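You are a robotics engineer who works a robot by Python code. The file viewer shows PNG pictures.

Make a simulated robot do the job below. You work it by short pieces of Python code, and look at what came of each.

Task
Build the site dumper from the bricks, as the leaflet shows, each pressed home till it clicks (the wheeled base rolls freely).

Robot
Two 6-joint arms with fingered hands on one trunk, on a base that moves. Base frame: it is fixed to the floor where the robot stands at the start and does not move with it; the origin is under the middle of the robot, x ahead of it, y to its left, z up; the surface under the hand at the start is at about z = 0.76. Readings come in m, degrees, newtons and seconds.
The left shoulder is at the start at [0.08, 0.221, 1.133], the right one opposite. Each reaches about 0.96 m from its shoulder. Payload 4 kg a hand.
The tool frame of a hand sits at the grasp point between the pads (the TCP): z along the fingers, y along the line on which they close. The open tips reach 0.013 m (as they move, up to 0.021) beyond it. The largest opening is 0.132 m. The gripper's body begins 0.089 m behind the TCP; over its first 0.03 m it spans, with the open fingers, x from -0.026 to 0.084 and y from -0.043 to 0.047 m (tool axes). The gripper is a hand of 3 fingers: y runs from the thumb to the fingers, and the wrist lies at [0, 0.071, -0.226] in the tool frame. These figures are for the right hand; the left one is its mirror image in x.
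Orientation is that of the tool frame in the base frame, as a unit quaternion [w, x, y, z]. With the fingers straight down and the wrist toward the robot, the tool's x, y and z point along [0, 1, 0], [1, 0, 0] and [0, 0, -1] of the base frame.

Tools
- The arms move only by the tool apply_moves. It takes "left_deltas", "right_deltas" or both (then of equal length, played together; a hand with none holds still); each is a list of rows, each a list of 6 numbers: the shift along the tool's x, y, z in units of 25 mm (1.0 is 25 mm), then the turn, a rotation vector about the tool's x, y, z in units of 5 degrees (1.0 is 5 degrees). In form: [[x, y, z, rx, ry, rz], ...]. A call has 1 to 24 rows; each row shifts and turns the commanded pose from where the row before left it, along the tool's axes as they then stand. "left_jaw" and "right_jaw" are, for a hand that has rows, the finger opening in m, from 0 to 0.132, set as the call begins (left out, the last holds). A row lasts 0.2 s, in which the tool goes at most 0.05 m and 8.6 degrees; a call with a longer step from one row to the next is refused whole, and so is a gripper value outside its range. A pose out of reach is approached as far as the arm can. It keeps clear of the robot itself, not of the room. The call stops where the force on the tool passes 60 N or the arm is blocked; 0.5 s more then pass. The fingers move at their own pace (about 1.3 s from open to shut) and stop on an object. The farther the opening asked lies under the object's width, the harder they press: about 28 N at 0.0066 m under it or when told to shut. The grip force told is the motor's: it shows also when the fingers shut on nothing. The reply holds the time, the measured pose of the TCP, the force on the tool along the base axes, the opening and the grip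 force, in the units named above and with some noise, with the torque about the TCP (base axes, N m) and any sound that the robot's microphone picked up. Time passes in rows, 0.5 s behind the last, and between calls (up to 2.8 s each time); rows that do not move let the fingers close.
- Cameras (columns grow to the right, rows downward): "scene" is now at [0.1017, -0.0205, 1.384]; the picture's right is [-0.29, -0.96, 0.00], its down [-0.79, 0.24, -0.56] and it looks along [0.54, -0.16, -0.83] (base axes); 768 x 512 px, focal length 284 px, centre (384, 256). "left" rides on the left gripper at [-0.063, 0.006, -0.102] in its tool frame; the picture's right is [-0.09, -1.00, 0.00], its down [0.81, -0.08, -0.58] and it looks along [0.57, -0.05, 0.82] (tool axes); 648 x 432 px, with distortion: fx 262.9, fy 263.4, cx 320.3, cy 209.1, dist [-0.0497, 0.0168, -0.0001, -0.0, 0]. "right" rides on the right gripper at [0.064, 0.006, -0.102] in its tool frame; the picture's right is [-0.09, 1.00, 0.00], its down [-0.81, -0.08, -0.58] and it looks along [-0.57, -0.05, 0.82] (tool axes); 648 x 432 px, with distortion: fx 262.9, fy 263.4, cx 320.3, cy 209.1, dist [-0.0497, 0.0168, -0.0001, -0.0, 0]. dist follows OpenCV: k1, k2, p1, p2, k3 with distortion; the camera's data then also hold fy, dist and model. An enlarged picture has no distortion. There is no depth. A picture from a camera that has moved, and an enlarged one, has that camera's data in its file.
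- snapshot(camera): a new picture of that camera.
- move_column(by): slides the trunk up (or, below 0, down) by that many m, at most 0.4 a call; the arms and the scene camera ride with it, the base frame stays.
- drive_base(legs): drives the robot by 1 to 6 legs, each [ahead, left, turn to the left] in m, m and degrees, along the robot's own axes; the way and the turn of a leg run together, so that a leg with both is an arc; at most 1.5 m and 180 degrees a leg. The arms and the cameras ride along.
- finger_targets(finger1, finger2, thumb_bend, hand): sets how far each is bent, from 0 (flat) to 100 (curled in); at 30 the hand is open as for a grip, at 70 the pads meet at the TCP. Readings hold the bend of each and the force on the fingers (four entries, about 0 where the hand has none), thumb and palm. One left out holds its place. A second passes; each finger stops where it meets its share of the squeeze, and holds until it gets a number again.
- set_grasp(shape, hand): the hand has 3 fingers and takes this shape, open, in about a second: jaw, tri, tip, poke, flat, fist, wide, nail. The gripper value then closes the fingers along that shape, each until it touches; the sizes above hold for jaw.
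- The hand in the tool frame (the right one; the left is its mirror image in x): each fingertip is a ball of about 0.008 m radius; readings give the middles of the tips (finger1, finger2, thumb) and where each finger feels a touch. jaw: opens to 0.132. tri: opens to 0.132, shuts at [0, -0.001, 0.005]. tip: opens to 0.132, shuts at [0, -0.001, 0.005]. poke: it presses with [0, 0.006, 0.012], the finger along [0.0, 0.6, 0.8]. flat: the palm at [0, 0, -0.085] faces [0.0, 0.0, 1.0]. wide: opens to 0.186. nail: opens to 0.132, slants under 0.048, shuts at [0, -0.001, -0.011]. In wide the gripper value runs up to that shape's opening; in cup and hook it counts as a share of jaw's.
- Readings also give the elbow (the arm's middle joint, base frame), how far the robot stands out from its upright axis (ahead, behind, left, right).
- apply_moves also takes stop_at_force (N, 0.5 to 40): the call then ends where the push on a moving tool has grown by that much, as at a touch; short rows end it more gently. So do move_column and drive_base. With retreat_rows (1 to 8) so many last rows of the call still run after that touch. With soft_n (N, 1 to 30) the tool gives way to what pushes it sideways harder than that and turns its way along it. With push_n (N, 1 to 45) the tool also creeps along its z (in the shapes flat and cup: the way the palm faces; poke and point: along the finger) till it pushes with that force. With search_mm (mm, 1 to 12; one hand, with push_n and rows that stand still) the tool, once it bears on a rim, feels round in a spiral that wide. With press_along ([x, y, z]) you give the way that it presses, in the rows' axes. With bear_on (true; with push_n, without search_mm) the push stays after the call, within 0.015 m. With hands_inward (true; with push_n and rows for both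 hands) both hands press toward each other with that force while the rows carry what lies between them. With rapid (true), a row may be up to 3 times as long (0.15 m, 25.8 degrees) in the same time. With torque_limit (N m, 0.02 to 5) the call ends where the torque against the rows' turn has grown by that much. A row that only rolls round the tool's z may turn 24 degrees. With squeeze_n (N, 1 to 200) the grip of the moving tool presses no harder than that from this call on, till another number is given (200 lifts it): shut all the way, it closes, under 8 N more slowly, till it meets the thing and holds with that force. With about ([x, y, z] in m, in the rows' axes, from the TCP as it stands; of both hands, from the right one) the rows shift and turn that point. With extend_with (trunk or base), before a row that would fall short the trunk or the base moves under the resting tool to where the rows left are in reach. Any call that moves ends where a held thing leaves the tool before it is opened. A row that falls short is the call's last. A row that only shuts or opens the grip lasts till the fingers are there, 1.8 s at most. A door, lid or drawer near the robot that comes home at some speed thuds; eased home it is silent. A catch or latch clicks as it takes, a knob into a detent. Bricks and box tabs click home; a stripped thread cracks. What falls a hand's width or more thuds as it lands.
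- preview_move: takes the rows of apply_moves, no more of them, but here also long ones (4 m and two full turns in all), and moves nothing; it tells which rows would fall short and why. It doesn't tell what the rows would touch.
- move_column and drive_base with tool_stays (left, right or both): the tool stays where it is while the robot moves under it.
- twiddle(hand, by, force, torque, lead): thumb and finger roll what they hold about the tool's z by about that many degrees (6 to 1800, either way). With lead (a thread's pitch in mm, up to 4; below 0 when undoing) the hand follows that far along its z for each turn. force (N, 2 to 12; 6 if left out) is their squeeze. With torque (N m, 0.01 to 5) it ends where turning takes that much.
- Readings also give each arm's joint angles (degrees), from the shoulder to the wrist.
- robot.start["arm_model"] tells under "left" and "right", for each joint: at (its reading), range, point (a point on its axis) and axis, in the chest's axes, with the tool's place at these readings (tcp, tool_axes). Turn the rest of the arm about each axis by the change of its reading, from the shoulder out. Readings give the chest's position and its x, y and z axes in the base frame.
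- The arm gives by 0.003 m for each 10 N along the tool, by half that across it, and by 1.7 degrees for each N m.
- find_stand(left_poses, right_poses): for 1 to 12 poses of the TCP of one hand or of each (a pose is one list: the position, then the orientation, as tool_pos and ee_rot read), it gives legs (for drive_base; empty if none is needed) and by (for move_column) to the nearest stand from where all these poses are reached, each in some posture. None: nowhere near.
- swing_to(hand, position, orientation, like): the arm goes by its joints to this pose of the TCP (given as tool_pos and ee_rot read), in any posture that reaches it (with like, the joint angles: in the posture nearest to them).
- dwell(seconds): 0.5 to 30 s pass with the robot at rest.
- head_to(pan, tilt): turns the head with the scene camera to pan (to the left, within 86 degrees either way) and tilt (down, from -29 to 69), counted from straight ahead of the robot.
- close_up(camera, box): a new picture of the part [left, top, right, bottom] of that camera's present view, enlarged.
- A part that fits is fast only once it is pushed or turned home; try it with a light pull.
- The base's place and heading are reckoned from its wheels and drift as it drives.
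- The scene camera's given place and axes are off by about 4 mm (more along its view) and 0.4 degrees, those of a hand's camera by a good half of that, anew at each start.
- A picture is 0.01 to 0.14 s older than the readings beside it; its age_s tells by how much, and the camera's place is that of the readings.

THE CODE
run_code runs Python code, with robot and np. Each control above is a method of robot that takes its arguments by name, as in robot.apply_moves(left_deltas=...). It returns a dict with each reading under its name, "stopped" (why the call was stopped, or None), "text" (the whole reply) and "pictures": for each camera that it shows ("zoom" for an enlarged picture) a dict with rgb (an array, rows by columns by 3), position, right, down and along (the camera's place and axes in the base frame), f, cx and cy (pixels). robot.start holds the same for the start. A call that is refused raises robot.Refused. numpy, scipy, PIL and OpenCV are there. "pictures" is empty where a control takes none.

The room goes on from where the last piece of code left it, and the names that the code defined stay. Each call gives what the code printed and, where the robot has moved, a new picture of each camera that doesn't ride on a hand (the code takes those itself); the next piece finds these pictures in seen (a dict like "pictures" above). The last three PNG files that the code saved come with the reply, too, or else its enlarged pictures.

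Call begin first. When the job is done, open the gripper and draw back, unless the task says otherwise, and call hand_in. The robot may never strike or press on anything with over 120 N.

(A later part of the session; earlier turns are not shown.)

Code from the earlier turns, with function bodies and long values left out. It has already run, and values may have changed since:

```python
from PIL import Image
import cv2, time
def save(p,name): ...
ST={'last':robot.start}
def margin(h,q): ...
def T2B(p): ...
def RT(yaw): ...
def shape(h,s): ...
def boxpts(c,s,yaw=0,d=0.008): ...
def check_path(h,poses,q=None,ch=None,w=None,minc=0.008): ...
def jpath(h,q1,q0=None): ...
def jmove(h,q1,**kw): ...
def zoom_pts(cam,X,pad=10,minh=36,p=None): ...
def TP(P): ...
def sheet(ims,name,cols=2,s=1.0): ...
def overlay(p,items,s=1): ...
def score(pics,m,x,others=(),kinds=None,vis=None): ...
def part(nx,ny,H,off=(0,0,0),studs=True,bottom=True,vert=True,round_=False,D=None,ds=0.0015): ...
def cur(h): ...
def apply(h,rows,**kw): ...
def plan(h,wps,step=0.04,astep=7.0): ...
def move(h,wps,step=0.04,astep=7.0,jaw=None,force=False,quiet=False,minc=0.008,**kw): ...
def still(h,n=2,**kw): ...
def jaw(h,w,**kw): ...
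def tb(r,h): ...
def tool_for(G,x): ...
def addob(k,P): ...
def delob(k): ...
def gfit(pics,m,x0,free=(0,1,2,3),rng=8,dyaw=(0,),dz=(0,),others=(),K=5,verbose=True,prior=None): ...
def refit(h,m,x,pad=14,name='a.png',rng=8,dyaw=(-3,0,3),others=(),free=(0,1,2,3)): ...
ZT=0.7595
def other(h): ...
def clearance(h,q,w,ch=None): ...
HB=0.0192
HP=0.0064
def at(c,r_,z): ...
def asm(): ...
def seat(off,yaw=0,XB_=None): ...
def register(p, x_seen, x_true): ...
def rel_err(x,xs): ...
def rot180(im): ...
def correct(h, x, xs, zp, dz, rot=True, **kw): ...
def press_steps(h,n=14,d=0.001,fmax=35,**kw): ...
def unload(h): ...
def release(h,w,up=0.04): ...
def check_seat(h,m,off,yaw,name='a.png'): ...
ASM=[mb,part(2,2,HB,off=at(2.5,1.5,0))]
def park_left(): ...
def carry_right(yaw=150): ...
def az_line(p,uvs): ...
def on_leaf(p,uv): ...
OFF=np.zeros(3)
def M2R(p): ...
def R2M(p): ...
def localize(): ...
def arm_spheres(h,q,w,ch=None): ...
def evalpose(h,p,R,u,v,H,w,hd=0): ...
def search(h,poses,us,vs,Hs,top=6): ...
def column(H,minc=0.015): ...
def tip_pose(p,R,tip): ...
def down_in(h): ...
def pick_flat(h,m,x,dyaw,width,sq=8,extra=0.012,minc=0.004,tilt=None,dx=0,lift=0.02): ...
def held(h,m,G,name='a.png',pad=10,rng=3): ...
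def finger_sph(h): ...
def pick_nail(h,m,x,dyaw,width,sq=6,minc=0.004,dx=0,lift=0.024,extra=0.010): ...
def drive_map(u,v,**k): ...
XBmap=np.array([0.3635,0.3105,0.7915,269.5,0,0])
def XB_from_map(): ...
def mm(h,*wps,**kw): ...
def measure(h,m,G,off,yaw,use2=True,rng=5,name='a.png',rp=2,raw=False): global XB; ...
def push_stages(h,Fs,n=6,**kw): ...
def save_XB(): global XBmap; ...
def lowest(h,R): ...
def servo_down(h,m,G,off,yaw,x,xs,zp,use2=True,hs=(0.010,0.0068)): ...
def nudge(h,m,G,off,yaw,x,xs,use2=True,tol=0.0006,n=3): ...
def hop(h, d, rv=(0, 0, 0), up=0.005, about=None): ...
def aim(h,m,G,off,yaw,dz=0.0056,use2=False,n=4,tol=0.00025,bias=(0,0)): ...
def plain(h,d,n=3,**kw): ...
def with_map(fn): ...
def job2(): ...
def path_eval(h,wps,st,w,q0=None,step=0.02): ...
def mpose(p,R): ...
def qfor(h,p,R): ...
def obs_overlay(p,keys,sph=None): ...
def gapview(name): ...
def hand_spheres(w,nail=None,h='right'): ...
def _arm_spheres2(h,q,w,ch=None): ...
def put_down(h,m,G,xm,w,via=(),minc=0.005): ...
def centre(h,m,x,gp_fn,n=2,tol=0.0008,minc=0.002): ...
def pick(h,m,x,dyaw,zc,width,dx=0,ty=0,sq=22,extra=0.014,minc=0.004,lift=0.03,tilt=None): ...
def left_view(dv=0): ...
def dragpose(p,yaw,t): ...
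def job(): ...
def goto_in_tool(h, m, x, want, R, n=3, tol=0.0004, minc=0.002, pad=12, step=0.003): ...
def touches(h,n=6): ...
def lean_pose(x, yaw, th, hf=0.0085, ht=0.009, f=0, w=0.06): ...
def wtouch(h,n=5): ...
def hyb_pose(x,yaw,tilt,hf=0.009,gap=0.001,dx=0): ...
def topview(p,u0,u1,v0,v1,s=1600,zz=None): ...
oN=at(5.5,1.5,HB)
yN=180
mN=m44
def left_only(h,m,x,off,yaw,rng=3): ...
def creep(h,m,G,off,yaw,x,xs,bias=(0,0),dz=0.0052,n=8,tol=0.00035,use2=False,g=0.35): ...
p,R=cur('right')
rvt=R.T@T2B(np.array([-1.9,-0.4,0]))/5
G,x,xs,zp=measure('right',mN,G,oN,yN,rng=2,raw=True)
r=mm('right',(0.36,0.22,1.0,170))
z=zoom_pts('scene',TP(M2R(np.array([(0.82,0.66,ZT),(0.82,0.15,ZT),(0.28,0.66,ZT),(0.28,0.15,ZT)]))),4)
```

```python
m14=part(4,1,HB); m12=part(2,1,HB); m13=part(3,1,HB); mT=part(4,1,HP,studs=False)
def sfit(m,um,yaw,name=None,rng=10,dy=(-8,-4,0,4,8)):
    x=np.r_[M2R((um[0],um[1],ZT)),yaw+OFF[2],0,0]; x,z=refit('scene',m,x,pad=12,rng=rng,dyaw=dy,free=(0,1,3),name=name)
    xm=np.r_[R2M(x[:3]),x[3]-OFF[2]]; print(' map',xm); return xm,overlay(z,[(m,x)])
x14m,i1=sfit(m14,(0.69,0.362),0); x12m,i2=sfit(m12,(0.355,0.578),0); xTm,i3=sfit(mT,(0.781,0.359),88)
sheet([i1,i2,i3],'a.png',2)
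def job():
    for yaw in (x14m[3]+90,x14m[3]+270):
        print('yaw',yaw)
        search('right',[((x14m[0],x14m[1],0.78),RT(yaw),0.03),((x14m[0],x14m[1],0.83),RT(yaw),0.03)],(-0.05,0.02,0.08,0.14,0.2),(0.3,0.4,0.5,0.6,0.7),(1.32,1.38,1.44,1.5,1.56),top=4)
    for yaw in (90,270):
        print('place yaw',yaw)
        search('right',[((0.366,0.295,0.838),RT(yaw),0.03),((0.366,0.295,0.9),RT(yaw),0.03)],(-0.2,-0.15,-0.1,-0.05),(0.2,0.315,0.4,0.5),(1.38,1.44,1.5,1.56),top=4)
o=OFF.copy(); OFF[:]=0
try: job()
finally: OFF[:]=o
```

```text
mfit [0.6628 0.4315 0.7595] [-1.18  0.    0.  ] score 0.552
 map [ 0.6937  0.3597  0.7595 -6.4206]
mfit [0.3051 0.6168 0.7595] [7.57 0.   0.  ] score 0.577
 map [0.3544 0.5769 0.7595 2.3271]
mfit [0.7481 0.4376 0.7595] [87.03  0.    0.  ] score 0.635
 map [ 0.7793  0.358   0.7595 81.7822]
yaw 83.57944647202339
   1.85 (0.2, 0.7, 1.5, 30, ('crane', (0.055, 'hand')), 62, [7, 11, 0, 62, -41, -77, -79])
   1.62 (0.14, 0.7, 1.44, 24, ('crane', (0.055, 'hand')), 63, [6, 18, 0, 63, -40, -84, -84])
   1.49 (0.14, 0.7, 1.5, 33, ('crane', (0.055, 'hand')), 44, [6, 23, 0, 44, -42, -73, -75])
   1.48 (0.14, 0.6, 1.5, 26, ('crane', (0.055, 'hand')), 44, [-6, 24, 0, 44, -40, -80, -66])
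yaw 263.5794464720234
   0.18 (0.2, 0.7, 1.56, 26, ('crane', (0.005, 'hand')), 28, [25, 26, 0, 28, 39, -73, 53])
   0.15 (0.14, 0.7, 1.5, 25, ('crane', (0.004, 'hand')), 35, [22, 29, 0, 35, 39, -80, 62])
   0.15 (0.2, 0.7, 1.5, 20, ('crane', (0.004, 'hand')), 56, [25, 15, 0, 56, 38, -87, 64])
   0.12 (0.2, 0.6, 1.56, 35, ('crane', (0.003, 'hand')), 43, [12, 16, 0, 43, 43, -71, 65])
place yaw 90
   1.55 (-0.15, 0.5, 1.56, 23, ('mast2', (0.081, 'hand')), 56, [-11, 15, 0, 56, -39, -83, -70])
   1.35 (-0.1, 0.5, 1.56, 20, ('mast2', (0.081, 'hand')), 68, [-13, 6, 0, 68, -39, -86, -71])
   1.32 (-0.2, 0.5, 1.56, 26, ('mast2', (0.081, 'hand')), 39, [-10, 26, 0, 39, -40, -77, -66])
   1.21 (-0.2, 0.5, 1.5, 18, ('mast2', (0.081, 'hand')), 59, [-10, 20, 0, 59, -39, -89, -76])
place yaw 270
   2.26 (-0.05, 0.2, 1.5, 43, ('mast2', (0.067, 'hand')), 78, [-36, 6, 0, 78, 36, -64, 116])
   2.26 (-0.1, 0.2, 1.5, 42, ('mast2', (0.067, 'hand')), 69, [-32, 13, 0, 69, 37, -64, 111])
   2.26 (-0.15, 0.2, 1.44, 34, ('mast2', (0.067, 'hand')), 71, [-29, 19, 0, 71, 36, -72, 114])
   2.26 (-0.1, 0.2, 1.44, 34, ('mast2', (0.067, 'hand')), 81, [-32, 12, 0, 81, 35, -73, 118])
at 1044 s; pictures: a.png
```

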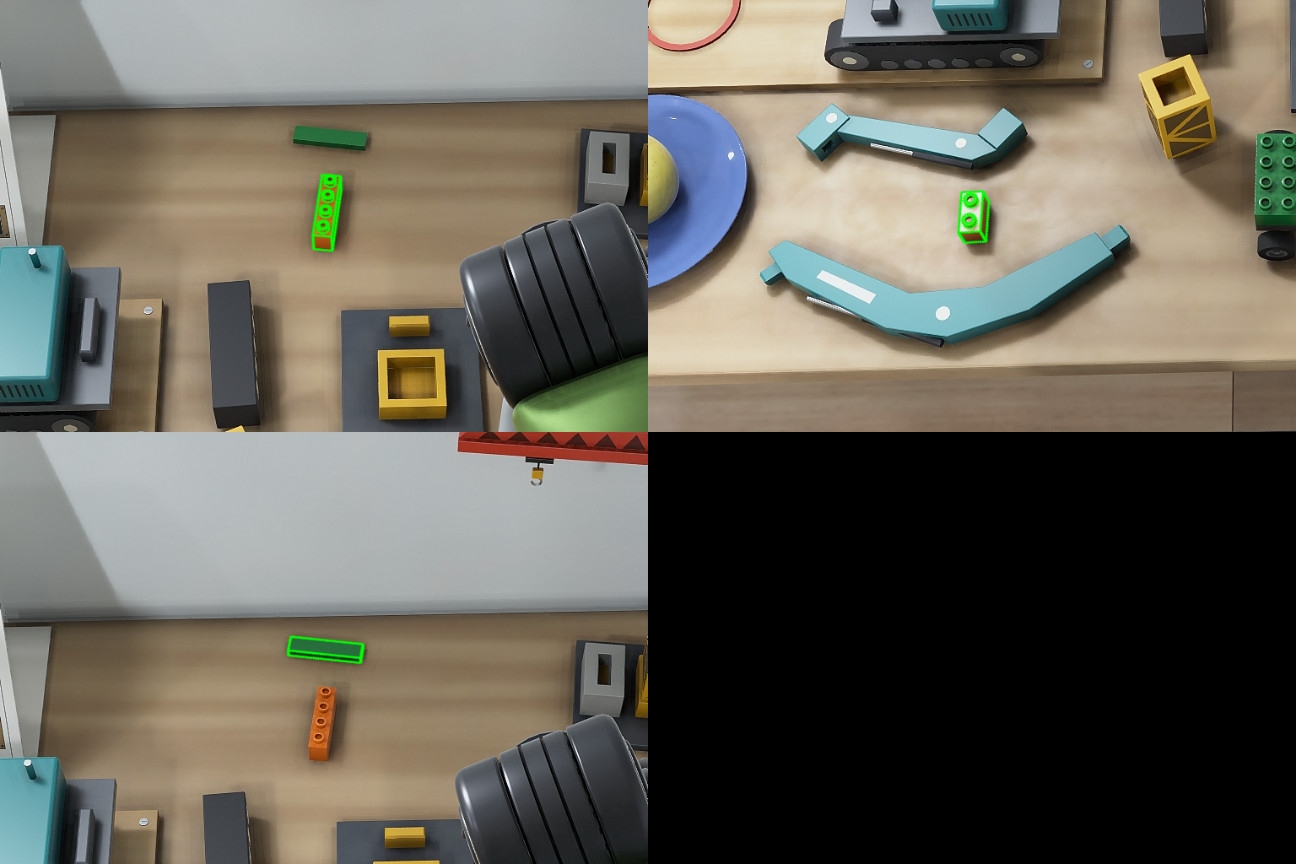

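```python
addob('dumper',boxpts((XBmap[0],XBmap[1],ZT+0.032),(0.13,0.09,0.064),XBmap[3]))
r=mm('right',(0.40,0.20,1.0,150))
r=drive_map(-0.05,0.62)
r=drive_map(0.15,0.66)
r=mm('right',(0.66,0.46,0.93,120),(x14m[0],x14m[1],0.85,x14m[3]+90),jaw=0.04,squeeze_n=200); r=still('right')
x=np.r_[M2R(x14m[:3]),x14m[3]+OFF[2],0,0]; x,z=refit('right',m14,x,rng=10)
```

```text
t=1044.7 right T=[0.3863 0.2453 0.9983] yaw=155.2 z=[ 0.  0. -1.] F=[ 0.8  0.5 -0.6] M=[0.02 0.01 0.  ] w=0.132 gf=0.1 J=[-19, 10, 0, 101, -29, -83, -135]
stand (array([-0.1079,  0.6277]), 5.5) None
localize [10.9  49.63  5.35] inliers 40 of 130
 map stand [-0.0541  0.6264]
stand (array([0.0945, 0.6756]), 6.300000000000001) None
localize [ -2.17 184.01   5.32] inliers 0 of 31
 map stand [0.1519 0.6551]
t=1053.6 right T=[0.66   0.4305 0.8483] yaw=88.9 z=[-0.004  0.001 -1.   ] F=[-0.1 -0.4 -0.9] M=[0.02 0.01 0.01] w=0.0395 gf=0.1 J=[2, 14, 0, 71, -40, -89, -83]
mfit [0.6596 0.43   0.7601] [-1.2  0.   0. ] score 0.583
at 1054 s; pictures: scene, a.png
```

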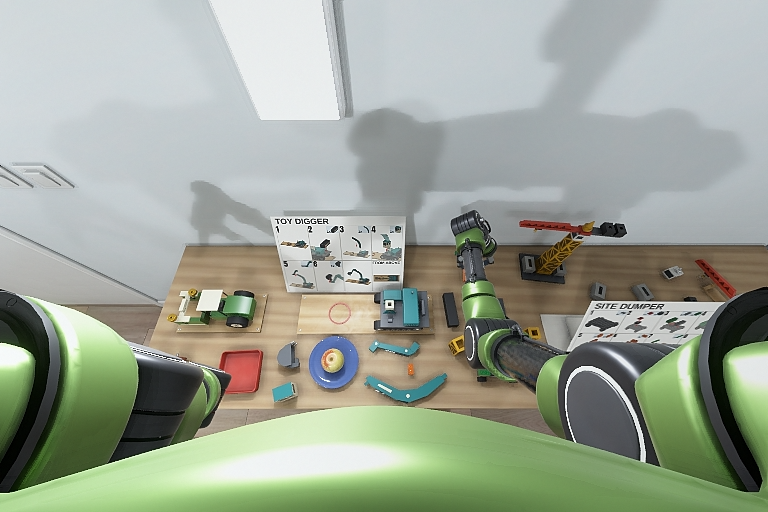

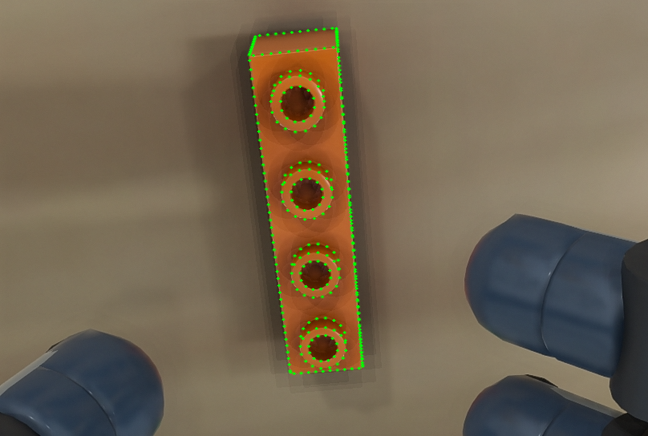

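```python
G=pick('right',m14,x,90,0.016,0.016,sq=20,extra=0.016)
```

```text
mfit [0.6595 0.4285 0.7595] [-1.22  0.    0.  ] score 0.550
t=1057.7 right T=[0.6636 0.431  0.7803] yaw=88.9 z=[ 0.     0.06  -0.998] F=[-0.3 -0.3  0.3] M=[0.01 0.01 0.  ] w=0.0316 gf=0.1 J=[4, 18, 0, 54, -38, -77, -76]
mfit [0.6597 0.4296 0.7594] [-1.06  0.    0.  ] score 0.571
 centre err mm [-1.8 -1.7  0.6]
mfit [0.6603 0.4298 0.7605] [-1.13  0.    0.  ] score 0.568
 centre err mm [ 0.4 -0.2 -1.2]
t=1060.9 right T=[0.6609 0.4311 0.7811] yaw=88.9 z=[ 0.002  0.061 -0.998] F=[-0.5  0.5  0. ] M=[ 0.02  0.02 -0.01] w=0.012 gf=20.0 J=[4, 18, 0, 55, -37, -78, -76]
  tips [[0.0123, 0.0135, 0.0058], [-0.012, 0.0132, 0.0047], [0.0008, -0.0144, 0.0027]] forces [9.2, 9.2, 0.1, 0.1, 18.4, 0.0] touch [[0.0121, 0.0079, 0.0043], [-0.011, 0.0087, 0.0056], [0.0, -0.0084, 0.0036]]
t=1062.3 right T=[0.6581 0.4291 0.8097] yaw=88.9 z=[ 0.002  0.061 -0.998] F=[ 0.1 -0.6  0. ] M=[ 0.04  0.01 -0.02] w=0.012 gf=19.7 J=[4, 15, 0, 64, -37, -83, -80]
mfit [0.6589 0.4299 0.7899] [-1.37 -1.76 -0.28] score 0.536
 in hand [-0.0006 -0.0008  0.0198] up [ 0.007  0.093 -0.996] X [-1.    -0.003 -0.007]
at 1063 s; pictures: scene, a.png, b.png
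```

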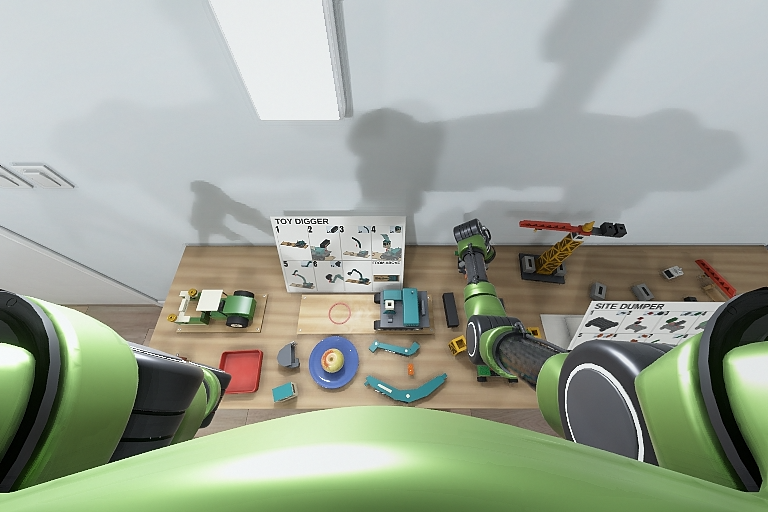

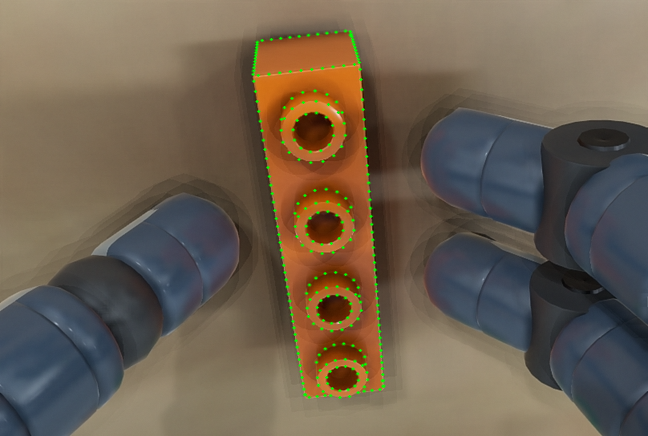

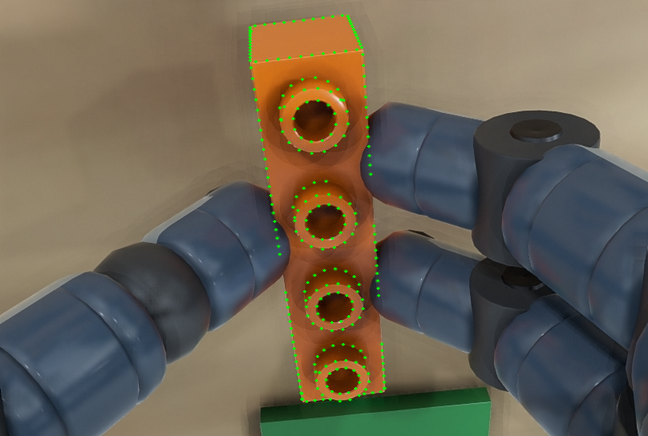

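```python
r=mm('right',(0.68,0.38,0.88,90),(0.66,0.56,0.98,110),step=0.025,astep=5)
r=drive_map(-0.12,0.55)
r=mm('right',(0.40,0.50,1.0,110),step=0.03)
r=drive_map(-0.15,0.315)
q=np.array(ST['last']['right_joint angles']); print(q)
qt=qfor('right',(0.366,0.28,0.98),RT(270)); print(qt, margin('right',qt))
print(check_path('right',plan('right',jpath('right',qt),0.048,8.4)[1]))
```

```text
t=1065.6 right T=[0.6105 0.6254 0.979 ] yaw=115.1 z=[ 0.006  0.002 -1.   ] F=[-1.2 -0.1  0.5] M=[0.04 0.   0.  ] w=0.0114 gf=19.9 J=[-24, 10, 0, 98, -42, -106, -98]
stand (array([-0.1599,  0.5532]), 5.100000000000001) None
localize [16.31 54.3   5.54] inliers 74 of 177
 map stand [-0.1164  0.5547]
t=1069.2 right T=[0.3562 0.5478 1.0019] yaw=115.3 z=[ 0.002  0.001 -1.   ] F=[-0.9 -0.1 -1.5] M=[ 0.02 -0.    0.02] w=0.0113 gf=19.9 J=[-30, 15, 0, 95, -43, -111, -96]
stand (array([-0.1734,  0.3186]), 4.800000000000001) None
localize [14.75 54.46  5.69] inliers 153 of 248
 map stand [-0.15    0.3237]
[ -29.6   15.2    0.    95.1  -42.8 -111.3  -96.2]
[-14.6817  11.8168   0.      95.8531  38.7455 -94.8873 111.8912] 20.112706444529834
(True, (4, ('leaflet', (0.108, 'hand'))), array([-14.6867,  11.8184,   0.    ,  95.854 ,  38.7442, -94.8862, 111.8968]))
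at 1072 s; pictures: scene, 2816_zoom.png, 2823_zoom.png
```

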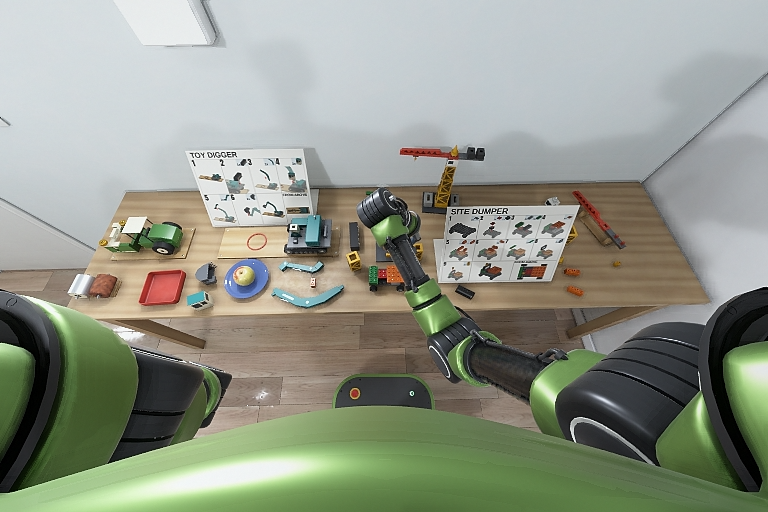

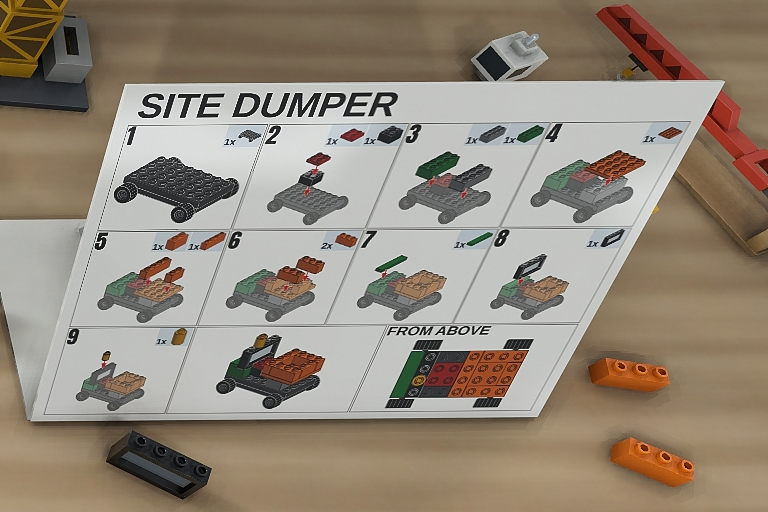

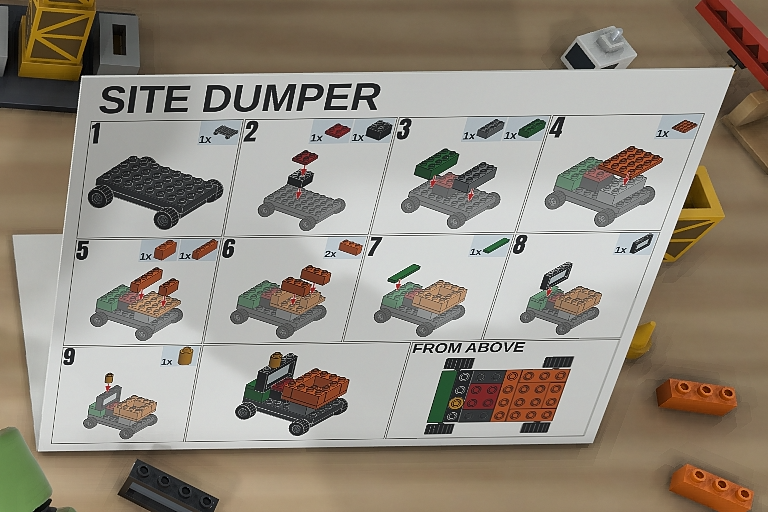

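```python
r=jmove('right',qt); delob('dumper')
G,x,z=held('right',m14,G,None)
XB=XB_from_map(); oN=at(4,1.5,HB+HP); yN=-90; mN=m14
xs=seat(oN,yN); tp,tR=tool_for(G,xs)
r=move('right',[(tp+[0,0,0.10],tR),(tp+[0,0,0.04],tR)],step=0.02,astep=5); r=still('right')
r=left_view(); r=still('left')
G,x,xs,zp=measure('right',mN,G,oN,yN,rng=8)
```

```text
t=1081.6 right T=[0.3449 0.3255 0.9828] yaw=275.7 z=[ 0.  0. -1.] F=[-0.3  0.4  0.6] M=[-0.02 -0.02 -0.04] w=0.0119 gf=19.9 J=[-15, 12, 0, 97, 39, -95, 112]
mfit [0.3426 0.3287 0.9632] [-174.48    3.26    0.87] score 0.568
 in hand [-0.0006 -0.0005  0.0196] up [ 0.008  0.058 -0.998] X [-1.    -0.003 -0.008]
t=1083.4 right T=[0.3447 0.3413 0.8782] yaw=275.0 z=[ 0.009 -0.061 -0.998] F=[-0.4  0.1 -0.1] M=[-0.03  0.03  0.02] w=0.0119 gf=20.3 J=[-18, 12, 0, 80, 35, -80, 105]
t=1088.1 left T=[0.2508 0.5169 0.8625] yaw=220.7 z=[ 0.28  -0.317 -0.906] F=[-0.4 -0.1 -0.6] M=[0.04 0.   0.  ] w=0.1319 gf=0.0 J=[-6, -20, 0, 106, -16, -41, -121]
mfit [0.3452 0.3497 0.7911] [275.1   -0.07   0.13] score 0.565
 one view : d mm [-1.19 -2.01 40.63] rot [-0.5  -0.21 -0.13] score 0.570
mfit [0.3444 0.3496 0.7914] [275.27  -0.09   0.4 ] score 0.558
 two views: d mm [-0.8  -2.12 41.18] rot [-0.84 -0.64 -0.11]
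at 1089 s; pictures: scene, a.png
```

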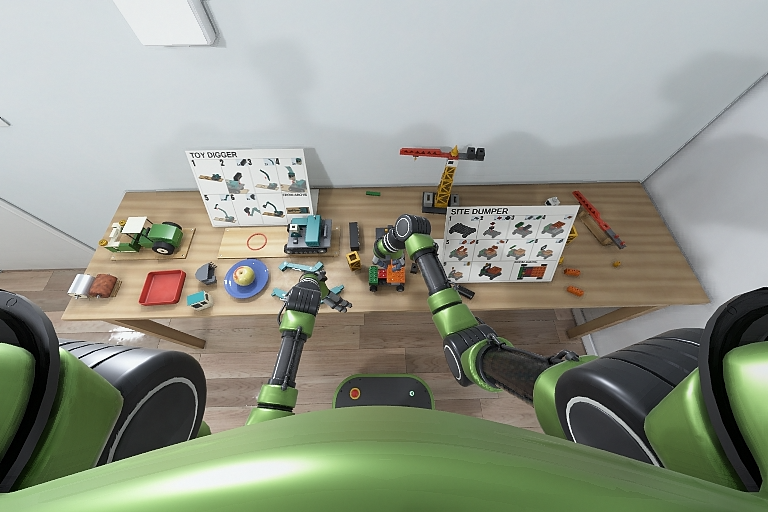

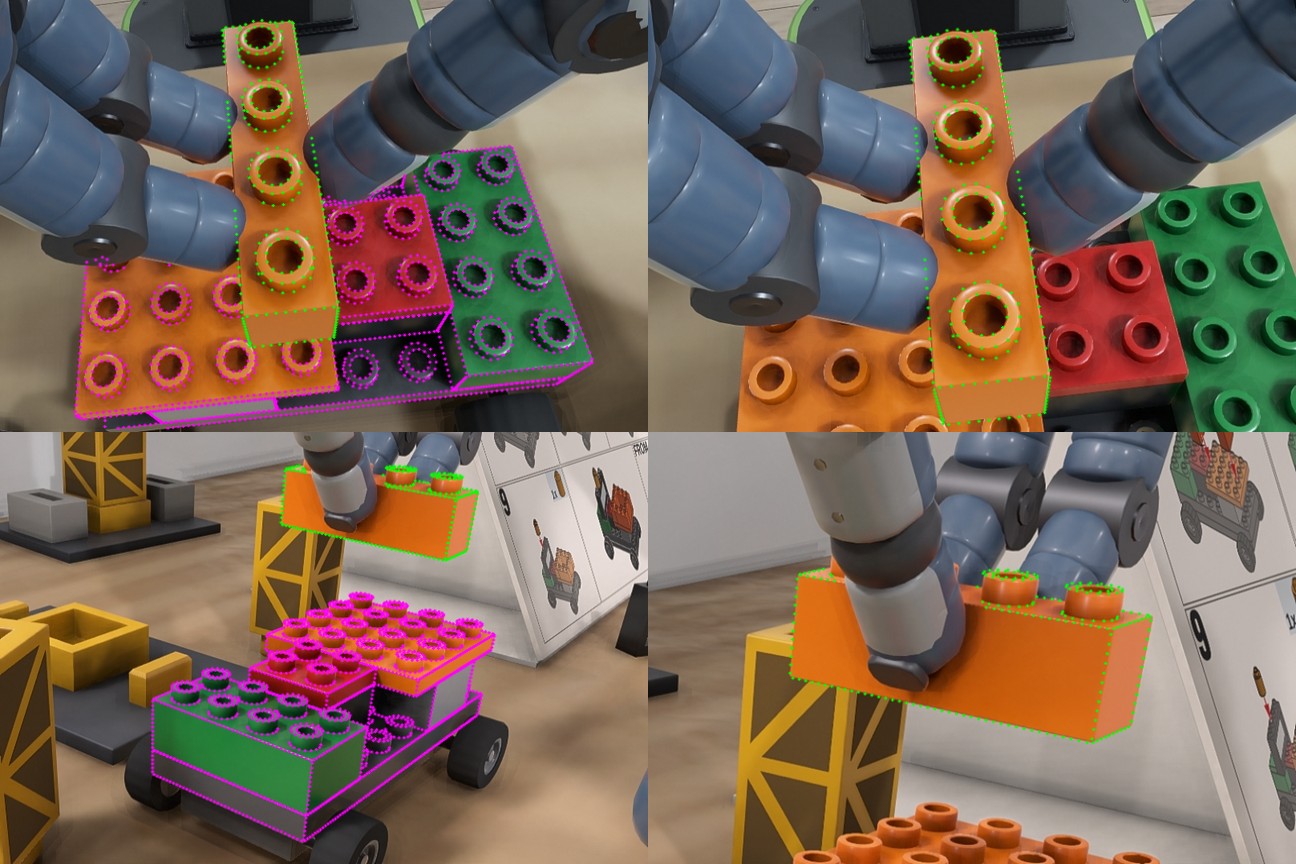

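```python
_gfit0=globals().get('_gfit0',gfit)
def gfit(pics,m,x0,free=(0,1,2,3),rng=8,dyaw=(0,),dz=(0,),others=(),K=5,verbose=True,prior=None):
    x=_gfit0(pics,m,x0,free,rng,dyaw,dz,others,K,False,prior); s=score(pics,m,x,others)
    if prior is not None:   # the model: also try other heights, since the pose readings jitter
        x2=_gfit0(pics,m,x0,free,max(rng,4),dyaw,(-0.002,0.002),others,3,False,prior); s2=score(pics,m,x2,others)
        if s2>s: x,s=x2,s2
    if verbose: print('fit',x[:3],np.round(x[3:],2),'score %.3f'%s)
    return x
d,rv=rel_err(x,xs)
r=hop('right',np.r_[-d[:2],0.012-d[2]],-rv*0.8,up=0.0,about=G[0])
G,x,xs,zp=aim('right',mN,G,oN,yN,use2=True,n=3,tol=0.0003)
```

```text
fit [0.3441 0.35   0.7922] [274.97  -0.    -0.01] score 0.538
 one view : d mm [-1.03  1.36  9.34] rot [ 0.36  0.08 -0.03] score 0.563
fit [0.3443 0.3496 0.7915] [275.27  -0.14   0.42] score 0.515
 two views: d mm [-0.9   1.31  9.66] rot [0.28 0.07 0.03]
fit [0.3438 0.35   0.7919] [275.11   0.07   0.09] score 0.535
 one view : d mm [-1.51  1.75  6.27] rot [ 0.36  0.05 -0.04] score 0.564
fit [0.3443 0.3497 0.7915] [275.28  -0.12   0.47] score 0.506
 two views: d mm [-1.38  1.65  6.58] rot [ 0.21 -0.    0.08]
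fit [0.345  0.3504 0.7917] [275.     0.01   0.1 ] score 0.538
 one view : d mm [ 1.19 -0.44  6.48] rot [ 0.4   0.06 -0.05] score 0.556
fit [0.3444 0.3496 0.7915] [275.26  -0.14   0.45] score 0.509
 two views: d mm [ 1.59 -0.59  6.96] rot [ 0.14 -0.39  0.1 ]
fit [0.3444 0.3503 0.7913] [275.03   0.02   0.04] score 0.539
 one view : d mm [-0.95  0.39  4.5 ] rot [ 0.26  0.08 -0.  ] score 0.567
fit [0.3443 0.3497 0.7915] [275.27  -0.15   0.45] score 0.504
 two views: d mm [-0.78  0.35  4.85] rot [ 0.2  -0.01  0.04]
at 1097 s; pictures: scene, 2895_zoom.png, 2897_zoom.png, 2899_zoom.png
```

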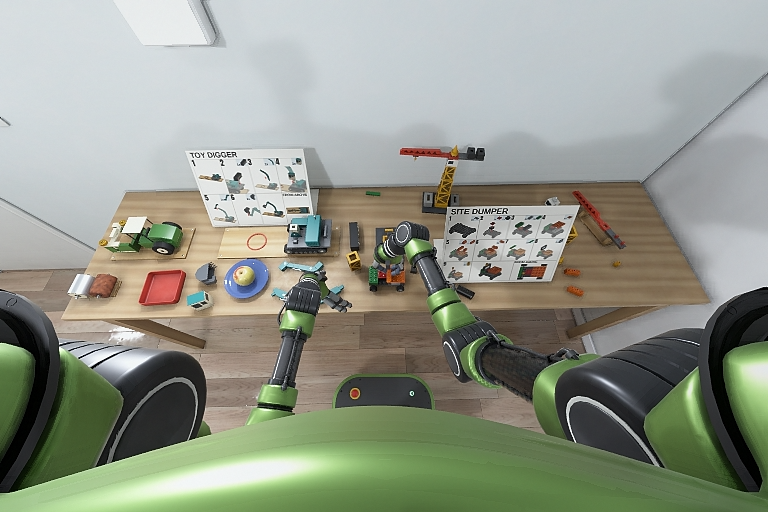

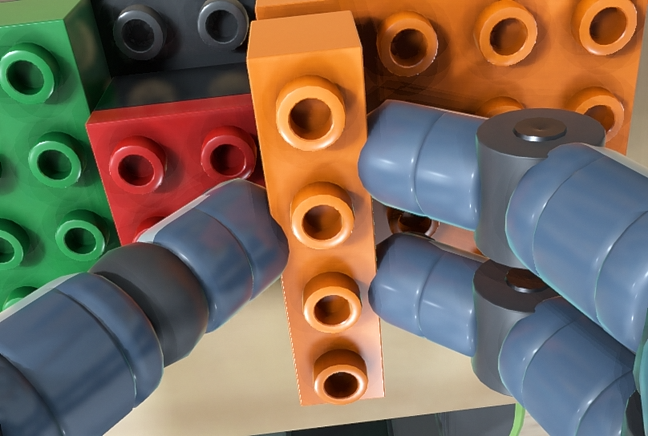

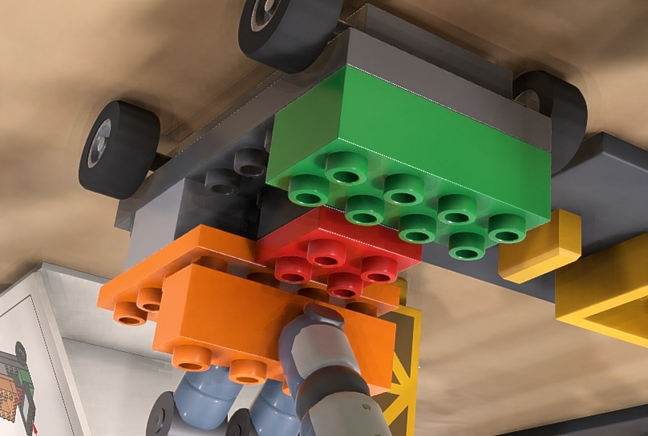

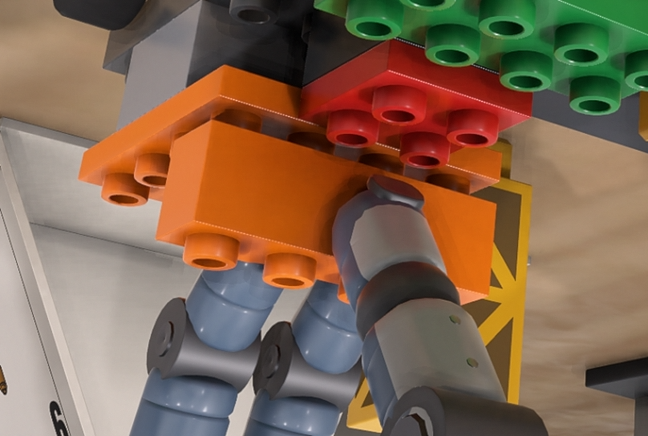

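```python
G,x,xs=creep('right',mN,G,oN,yN,x,xs,dz=0.0048,use2=True,tol=0.0004)
d,rv=rel_err(x,xs)
if np.abs(d[:2]).max()<0.0006:
    r=plain('right',(0,0,-(d[2]-0.0025)),n=3)
    G,x,xs,zp=measure('right',mN,G,oN,yN,rng=3,raw=True)
```

```text
fit [0.3445 0.3499 0.7911] [275.02   0.03   0.09] score 0.539
 one view : d mm [-0.82  0.31  4.34] rot [ 0.33  0.03 -0.02] score 0.563
fit [0.3441 0.3499 0.7916] [275.3   -0.13   0.46] score 0.505
 two views: d mm [-0.69  0.26  4.65] rot [ 0.25 -0.    0.02]
fit [0.3444 0.3503 0.7914] [275.02   0.     0.07] score 0.536
 one view : d mm [-0.94  0.1   4.14] rot [ 0.39  0.06 -0.03] score 0.563
fit [0.3439 0.3502 0.7918] [275.31  -0.14   0.44] score 0.508
 two views: d mm [-0.79  0.03  4.41] rot [ 0.23 -0.05  0.03]
fit [0.3442 0.35   0.7918] [275.05   0.09   0.07] score 0.539
 one view : d mm [-0.68  0.43  4.41] rot [ 0.28  0.06 -0.03] score 0.561
fit [0.3439 0.3503 0.7918] [275.33  -0.12   0.45] score 0.507
 two views: d mm [-0.6   0.37  4.63] rot [0.17 0.07 0.02]
fit [0.3442 0.3498 0.7928] [275.06   0.02   0.  ] score 0.532
 one view : d mm [0.55 0.87 3.94] rot [ 0.26  0.06 -0.03] score 0.551
fit [0.3442 0.3498 0.7915] [275.28  -0.13   0.47] score 0.505
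 two views: d mm [0.76 0.81 4.3 ] rot [ 0.17 -0.07  0.04]
fit [0.3442 0.3498 0.7928] [275.05   0.05  -0.01] score 0.530
 one view : d mm [0.64 0.88 3.97] rot [ 0.2   0.08 -0.02] score 0.549
fit [0.344  0.3502 0.7917] [275.32  -0.11   0.49] score 0.504
 two views: d mm [0.79 0.85 4.26] rot [ 0.16 -0.    0.  ]
fit [0.3429 0.3493 0.7916] [275.12  -0.08   0.06] score 0.534
 one view : d mm [0.15 0.15 4.25] rot [ 0.28  0.07 -0.03] score 0.562
fit [0.3441 0.3501 0.7917] [275.3   -0.14   0.46] score 0.508
 two views: d mm [0.33 0.08 4.57] rot [ 0.18 -0.05  0.03]
t=1101.8 right T=[0.3455 0.3423 0.8411] yaw=274.9 z=[ 0.008 -0.043 -0.999] F=[ 0.9 -1.   0.8] M=[-0.03  0.02  0.04] w=0.0119 gf=19.9 J=[-18, 13, 0, 71, 37, -75, 101]
fit [0.3448 0.3505 0.7929] [275.19   0.03   0.09] score 0.538
 one view : d mm [-0.14 -0.15  3.35] rot [0.21 0.03 0.11] score 0.557
fit [0.3443 0.3511 0.7917] [275.46  -0.13   0.45] score 0.506
 two views: d mm [ 0.06 -0.22  3.64] rot [ 0.08 -0.19  0.15]
at 1102 s; pictures: scene, a.png
```

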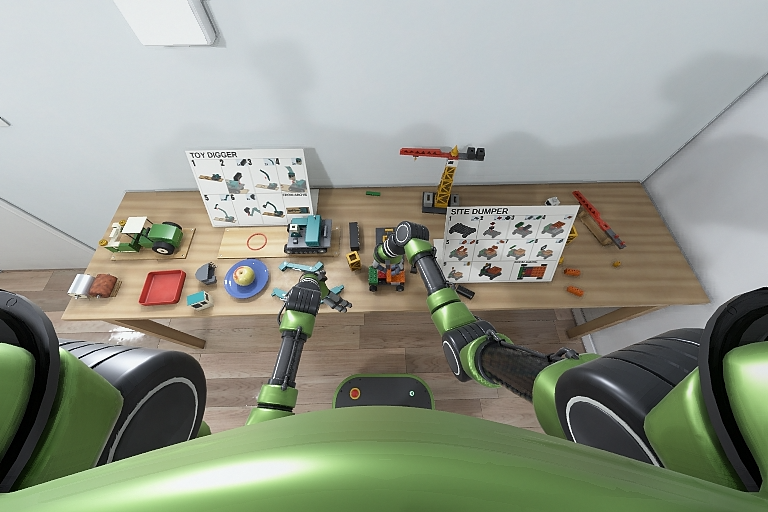

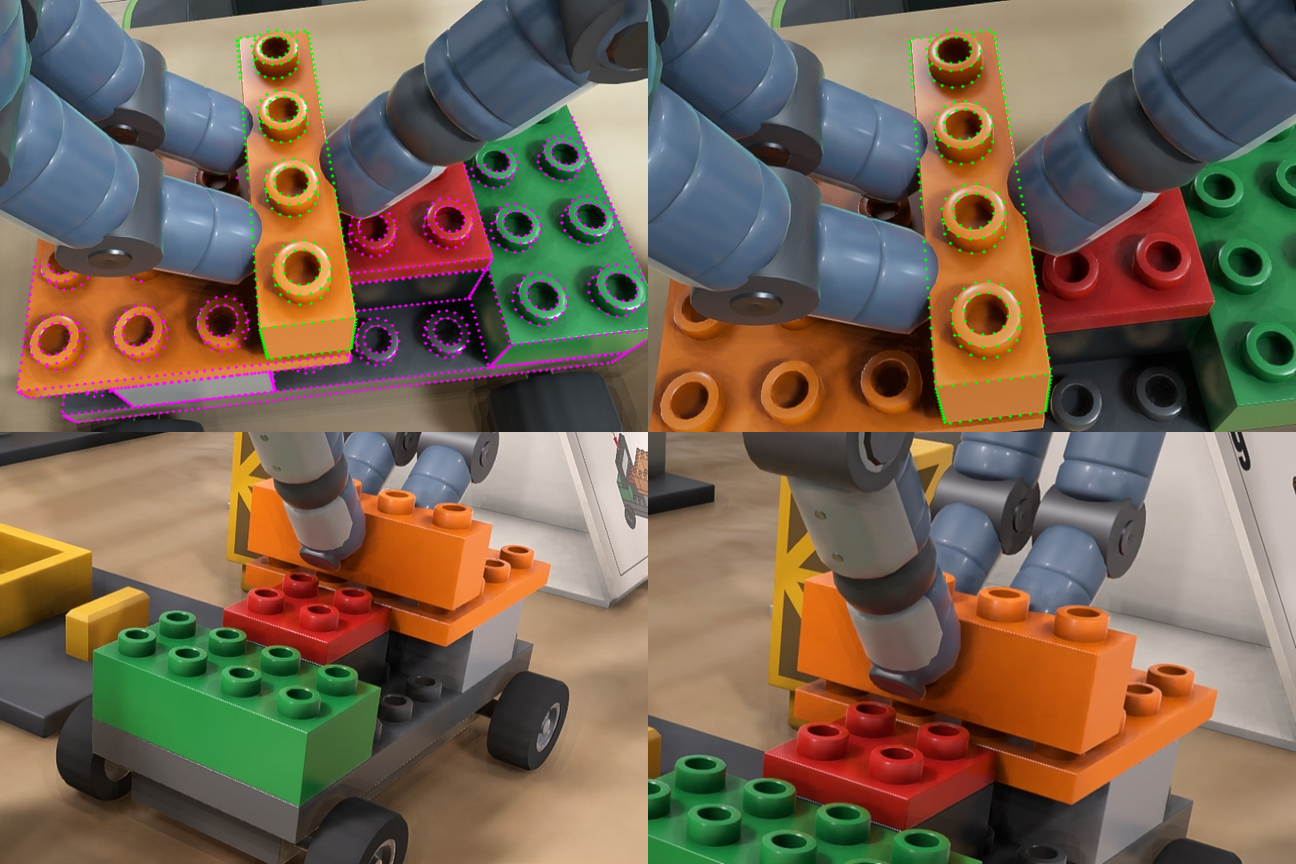

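```python
r=jaw('right',0.0,squeeze_n=30)
r=push_stages('right',(6,12,17,22))
G,x,xs,zp=measure('right',mN,G,oN,yN,rng=3,raw=True)
```

```text
t=1103.8 right T=[0.3466 0.3435 0.8387] yaw=275.0 z=[ 0.008 -0.043 -0.999] F=[ 0.2 -0.2  6.8] M=[0.04 0.02 0.03] w=0.0122 gf=27.8 J=[-18, 13, 0, 71, 37, -74, 101]
  tips [[0.0124, 0.0126, 0.0039], [-0.0114, 0.012, 0.0044], [0.0004, -0.0137, 0.004]] forces [14.0, 14.5, 0.0, 0.0, 28.6, 0.0] touch [[0.0121, 0.0072, 0.0034], [-0.0119, 0.0069, 0.0033], [-0.0003, -0.008, 0.0034]]
t=1105.3 right T=[0.347  0.3433 0.8378] yaw=275.1 z=[ 0.006 -0.044 -0.999] F=[ 0.2  0.1 10.6] M=[-0.    0.04  0.07] w=0.0125 gf=27.8 J=[-18, 13, 0, 70, 37, -74, 100]
  tips [[0.0124, 0.0126, 0.0039], [-0.0114, 0.012, 0.0044], [0.0, -0.0135, 0.003]] forces [14.4, 15.6, 0.1, 0.0, 29.9, 0.1] touch [[0.0122, 0.0074, 0.004], [-0.0119, 0.0066, 0.0037], [-0.0004, -0.0081, 0.0044]]
t=1107.1 right T=[0.3469 0.3439 0.8364] yaw=275.1 z=[ 0.01  -0.041 -0.999] F=[-2.3 -0.7 14.8] M=[ 0.06 -0.    0.04] w=0.0129 gf=28.2 J=[-18, 14, 0, 70, 37, -74, 100] >> heard: click
  tips [[0.0124, 0.0126, 0.0039], [-0.0114, 0.012, 0.0044], [0.0, -0.0135, 0.003]] forces [15.2, 15.9, 0.0, 0.0, 34.3, 0.0] touch [[0.0124, 0.007, 0.0036], [-0.0125, 0.0076, 0.004], [-0.0004, -0.0092, 0.0051]]
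fit [0.3437 0.3516 0.7923] [275.22  -0.04   0.01] score 0.536
 one view : d mm [-0.23 -0.16 -0.3 ] rot [-0.29  0.2   0.08] score 0.556
fit [0.3443 0.3505 0.7913] [275.43  -0.14   0.44] score 0.498
 two views: d mm [-0.03 -0.14  0.01] rot [-0.19  0.09  0.09]
at 1107 s; pictures: scene, a.png
```

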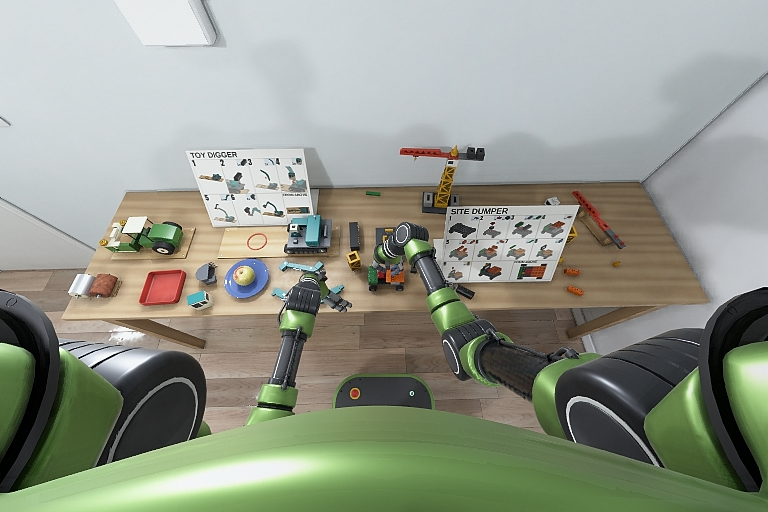

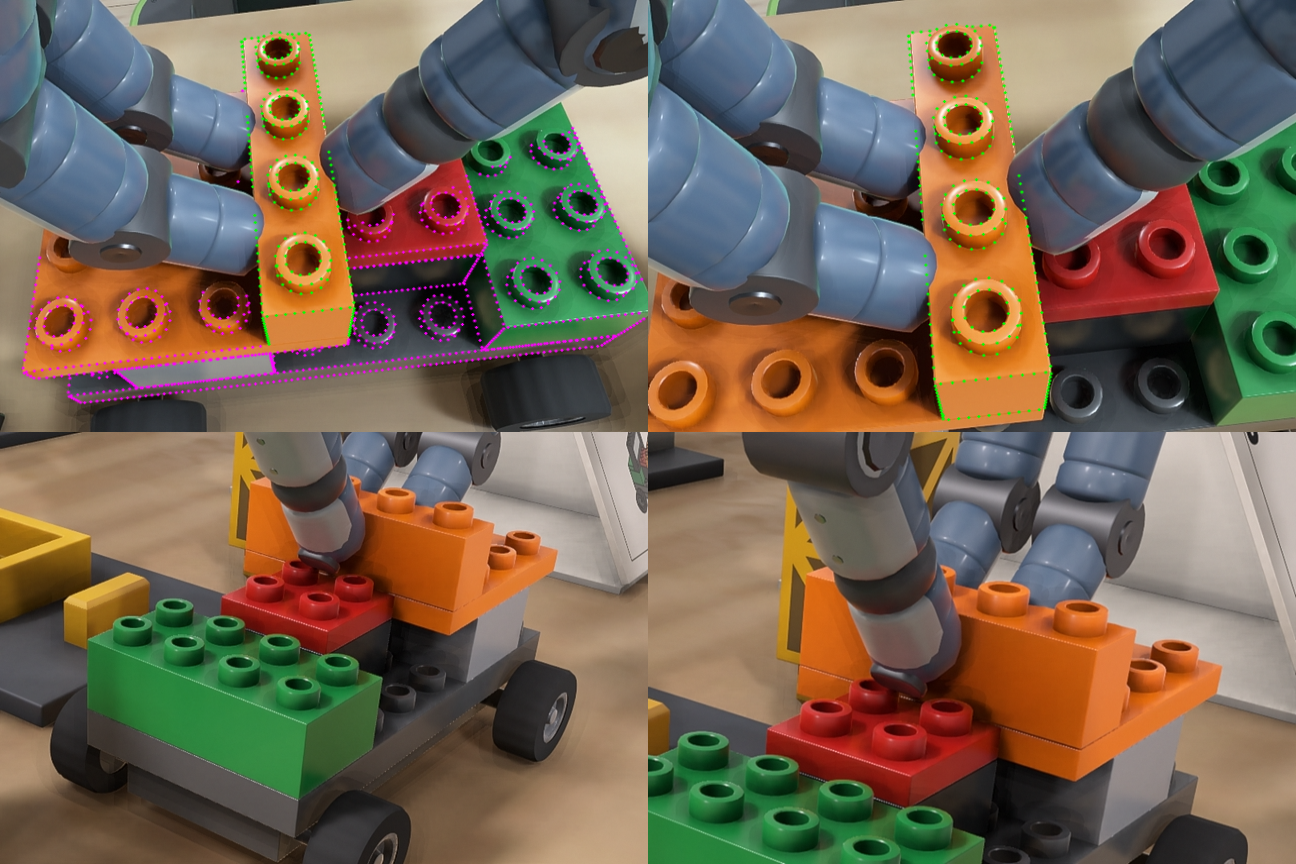

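```python
r=release('right',0.028,0.07)
ASM.append(part(1,4,HB,off=oN)); save_XB()
r=park_left()
z=zoom_pts('scene',TP(M2R(np.array([(0.46,0.75,ZT),(0.46,0.42,ZT),(0.25,0.75,ZT),(0.25,0.42,ZT)]))),4); z['cam']='scene'
im,px=topview(z,0.24,0.48,0.42,0.76,s=2200,zz=ZT+0.018)
for u in np.arange(0.25,0.48,0.05): cv2.line(im,px(u,0.42),px(u,0.76),(255,255,255),1); cv2.putText(im,'%.2f'%u,px(u+0.002,0.758),0,0.45,(255,255,0),1)
for v in np.arange(0.45,0.76,0.05): cv2.line(im,px(0.24,v),px(0.48,v),(255,255,255),1); cv2.putText(im,'%.2f'%v,px(0.47,v),0,0.45,(255,255,0),1)
Image.fromarray(im).save('a.png')
for zz in (0.78,0.85,0.92): print(qfor('right',(x12m[0],x12m[1],zz),RT(272)))
```

```text
t=1109.0 right T=[0.3465 0.3419 0.8356] yaw=275.0 z=[ 0.004 -0.044 -0.999] F=[0.2 0.2 0.3] M=[ 0.02 -0.02  0.02] w=0.0128 gf=27.7 J=[-18, 13, 0, 71, 37, -74, 100]
t=1113.7 right T=[0.3455 0.3442 0.909 ] yaw=275.0 z=[ 0.006 -0.044 -0.999] F=[-0.3  0.6  0.6] M=[0.01 0.01 0.01] w=0.0269 gf=0.1 J=[-18, 12, 0, 84, 35, -84, 108]
XBmap [  0.3678   0.3052   0.7923 269.5239   0.       0.    ]
t=1120.1 left T=[-0.055   0.9839  1.1778] yaw=287.8 z=[ 0.069  0.027 -0.997] F=[ 0.7 -0.   0.9] M=[-0.02 -0.01  0.02] w=0.1319 gf=0.1 J=[76, 16, 0, 128, -15, -106, -160]
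None
None
[-44.1085  36.1493   0.      48.1816  33.8769 -60.0541 120.5332]
at 1120 s; pictures: scene, a.png
```

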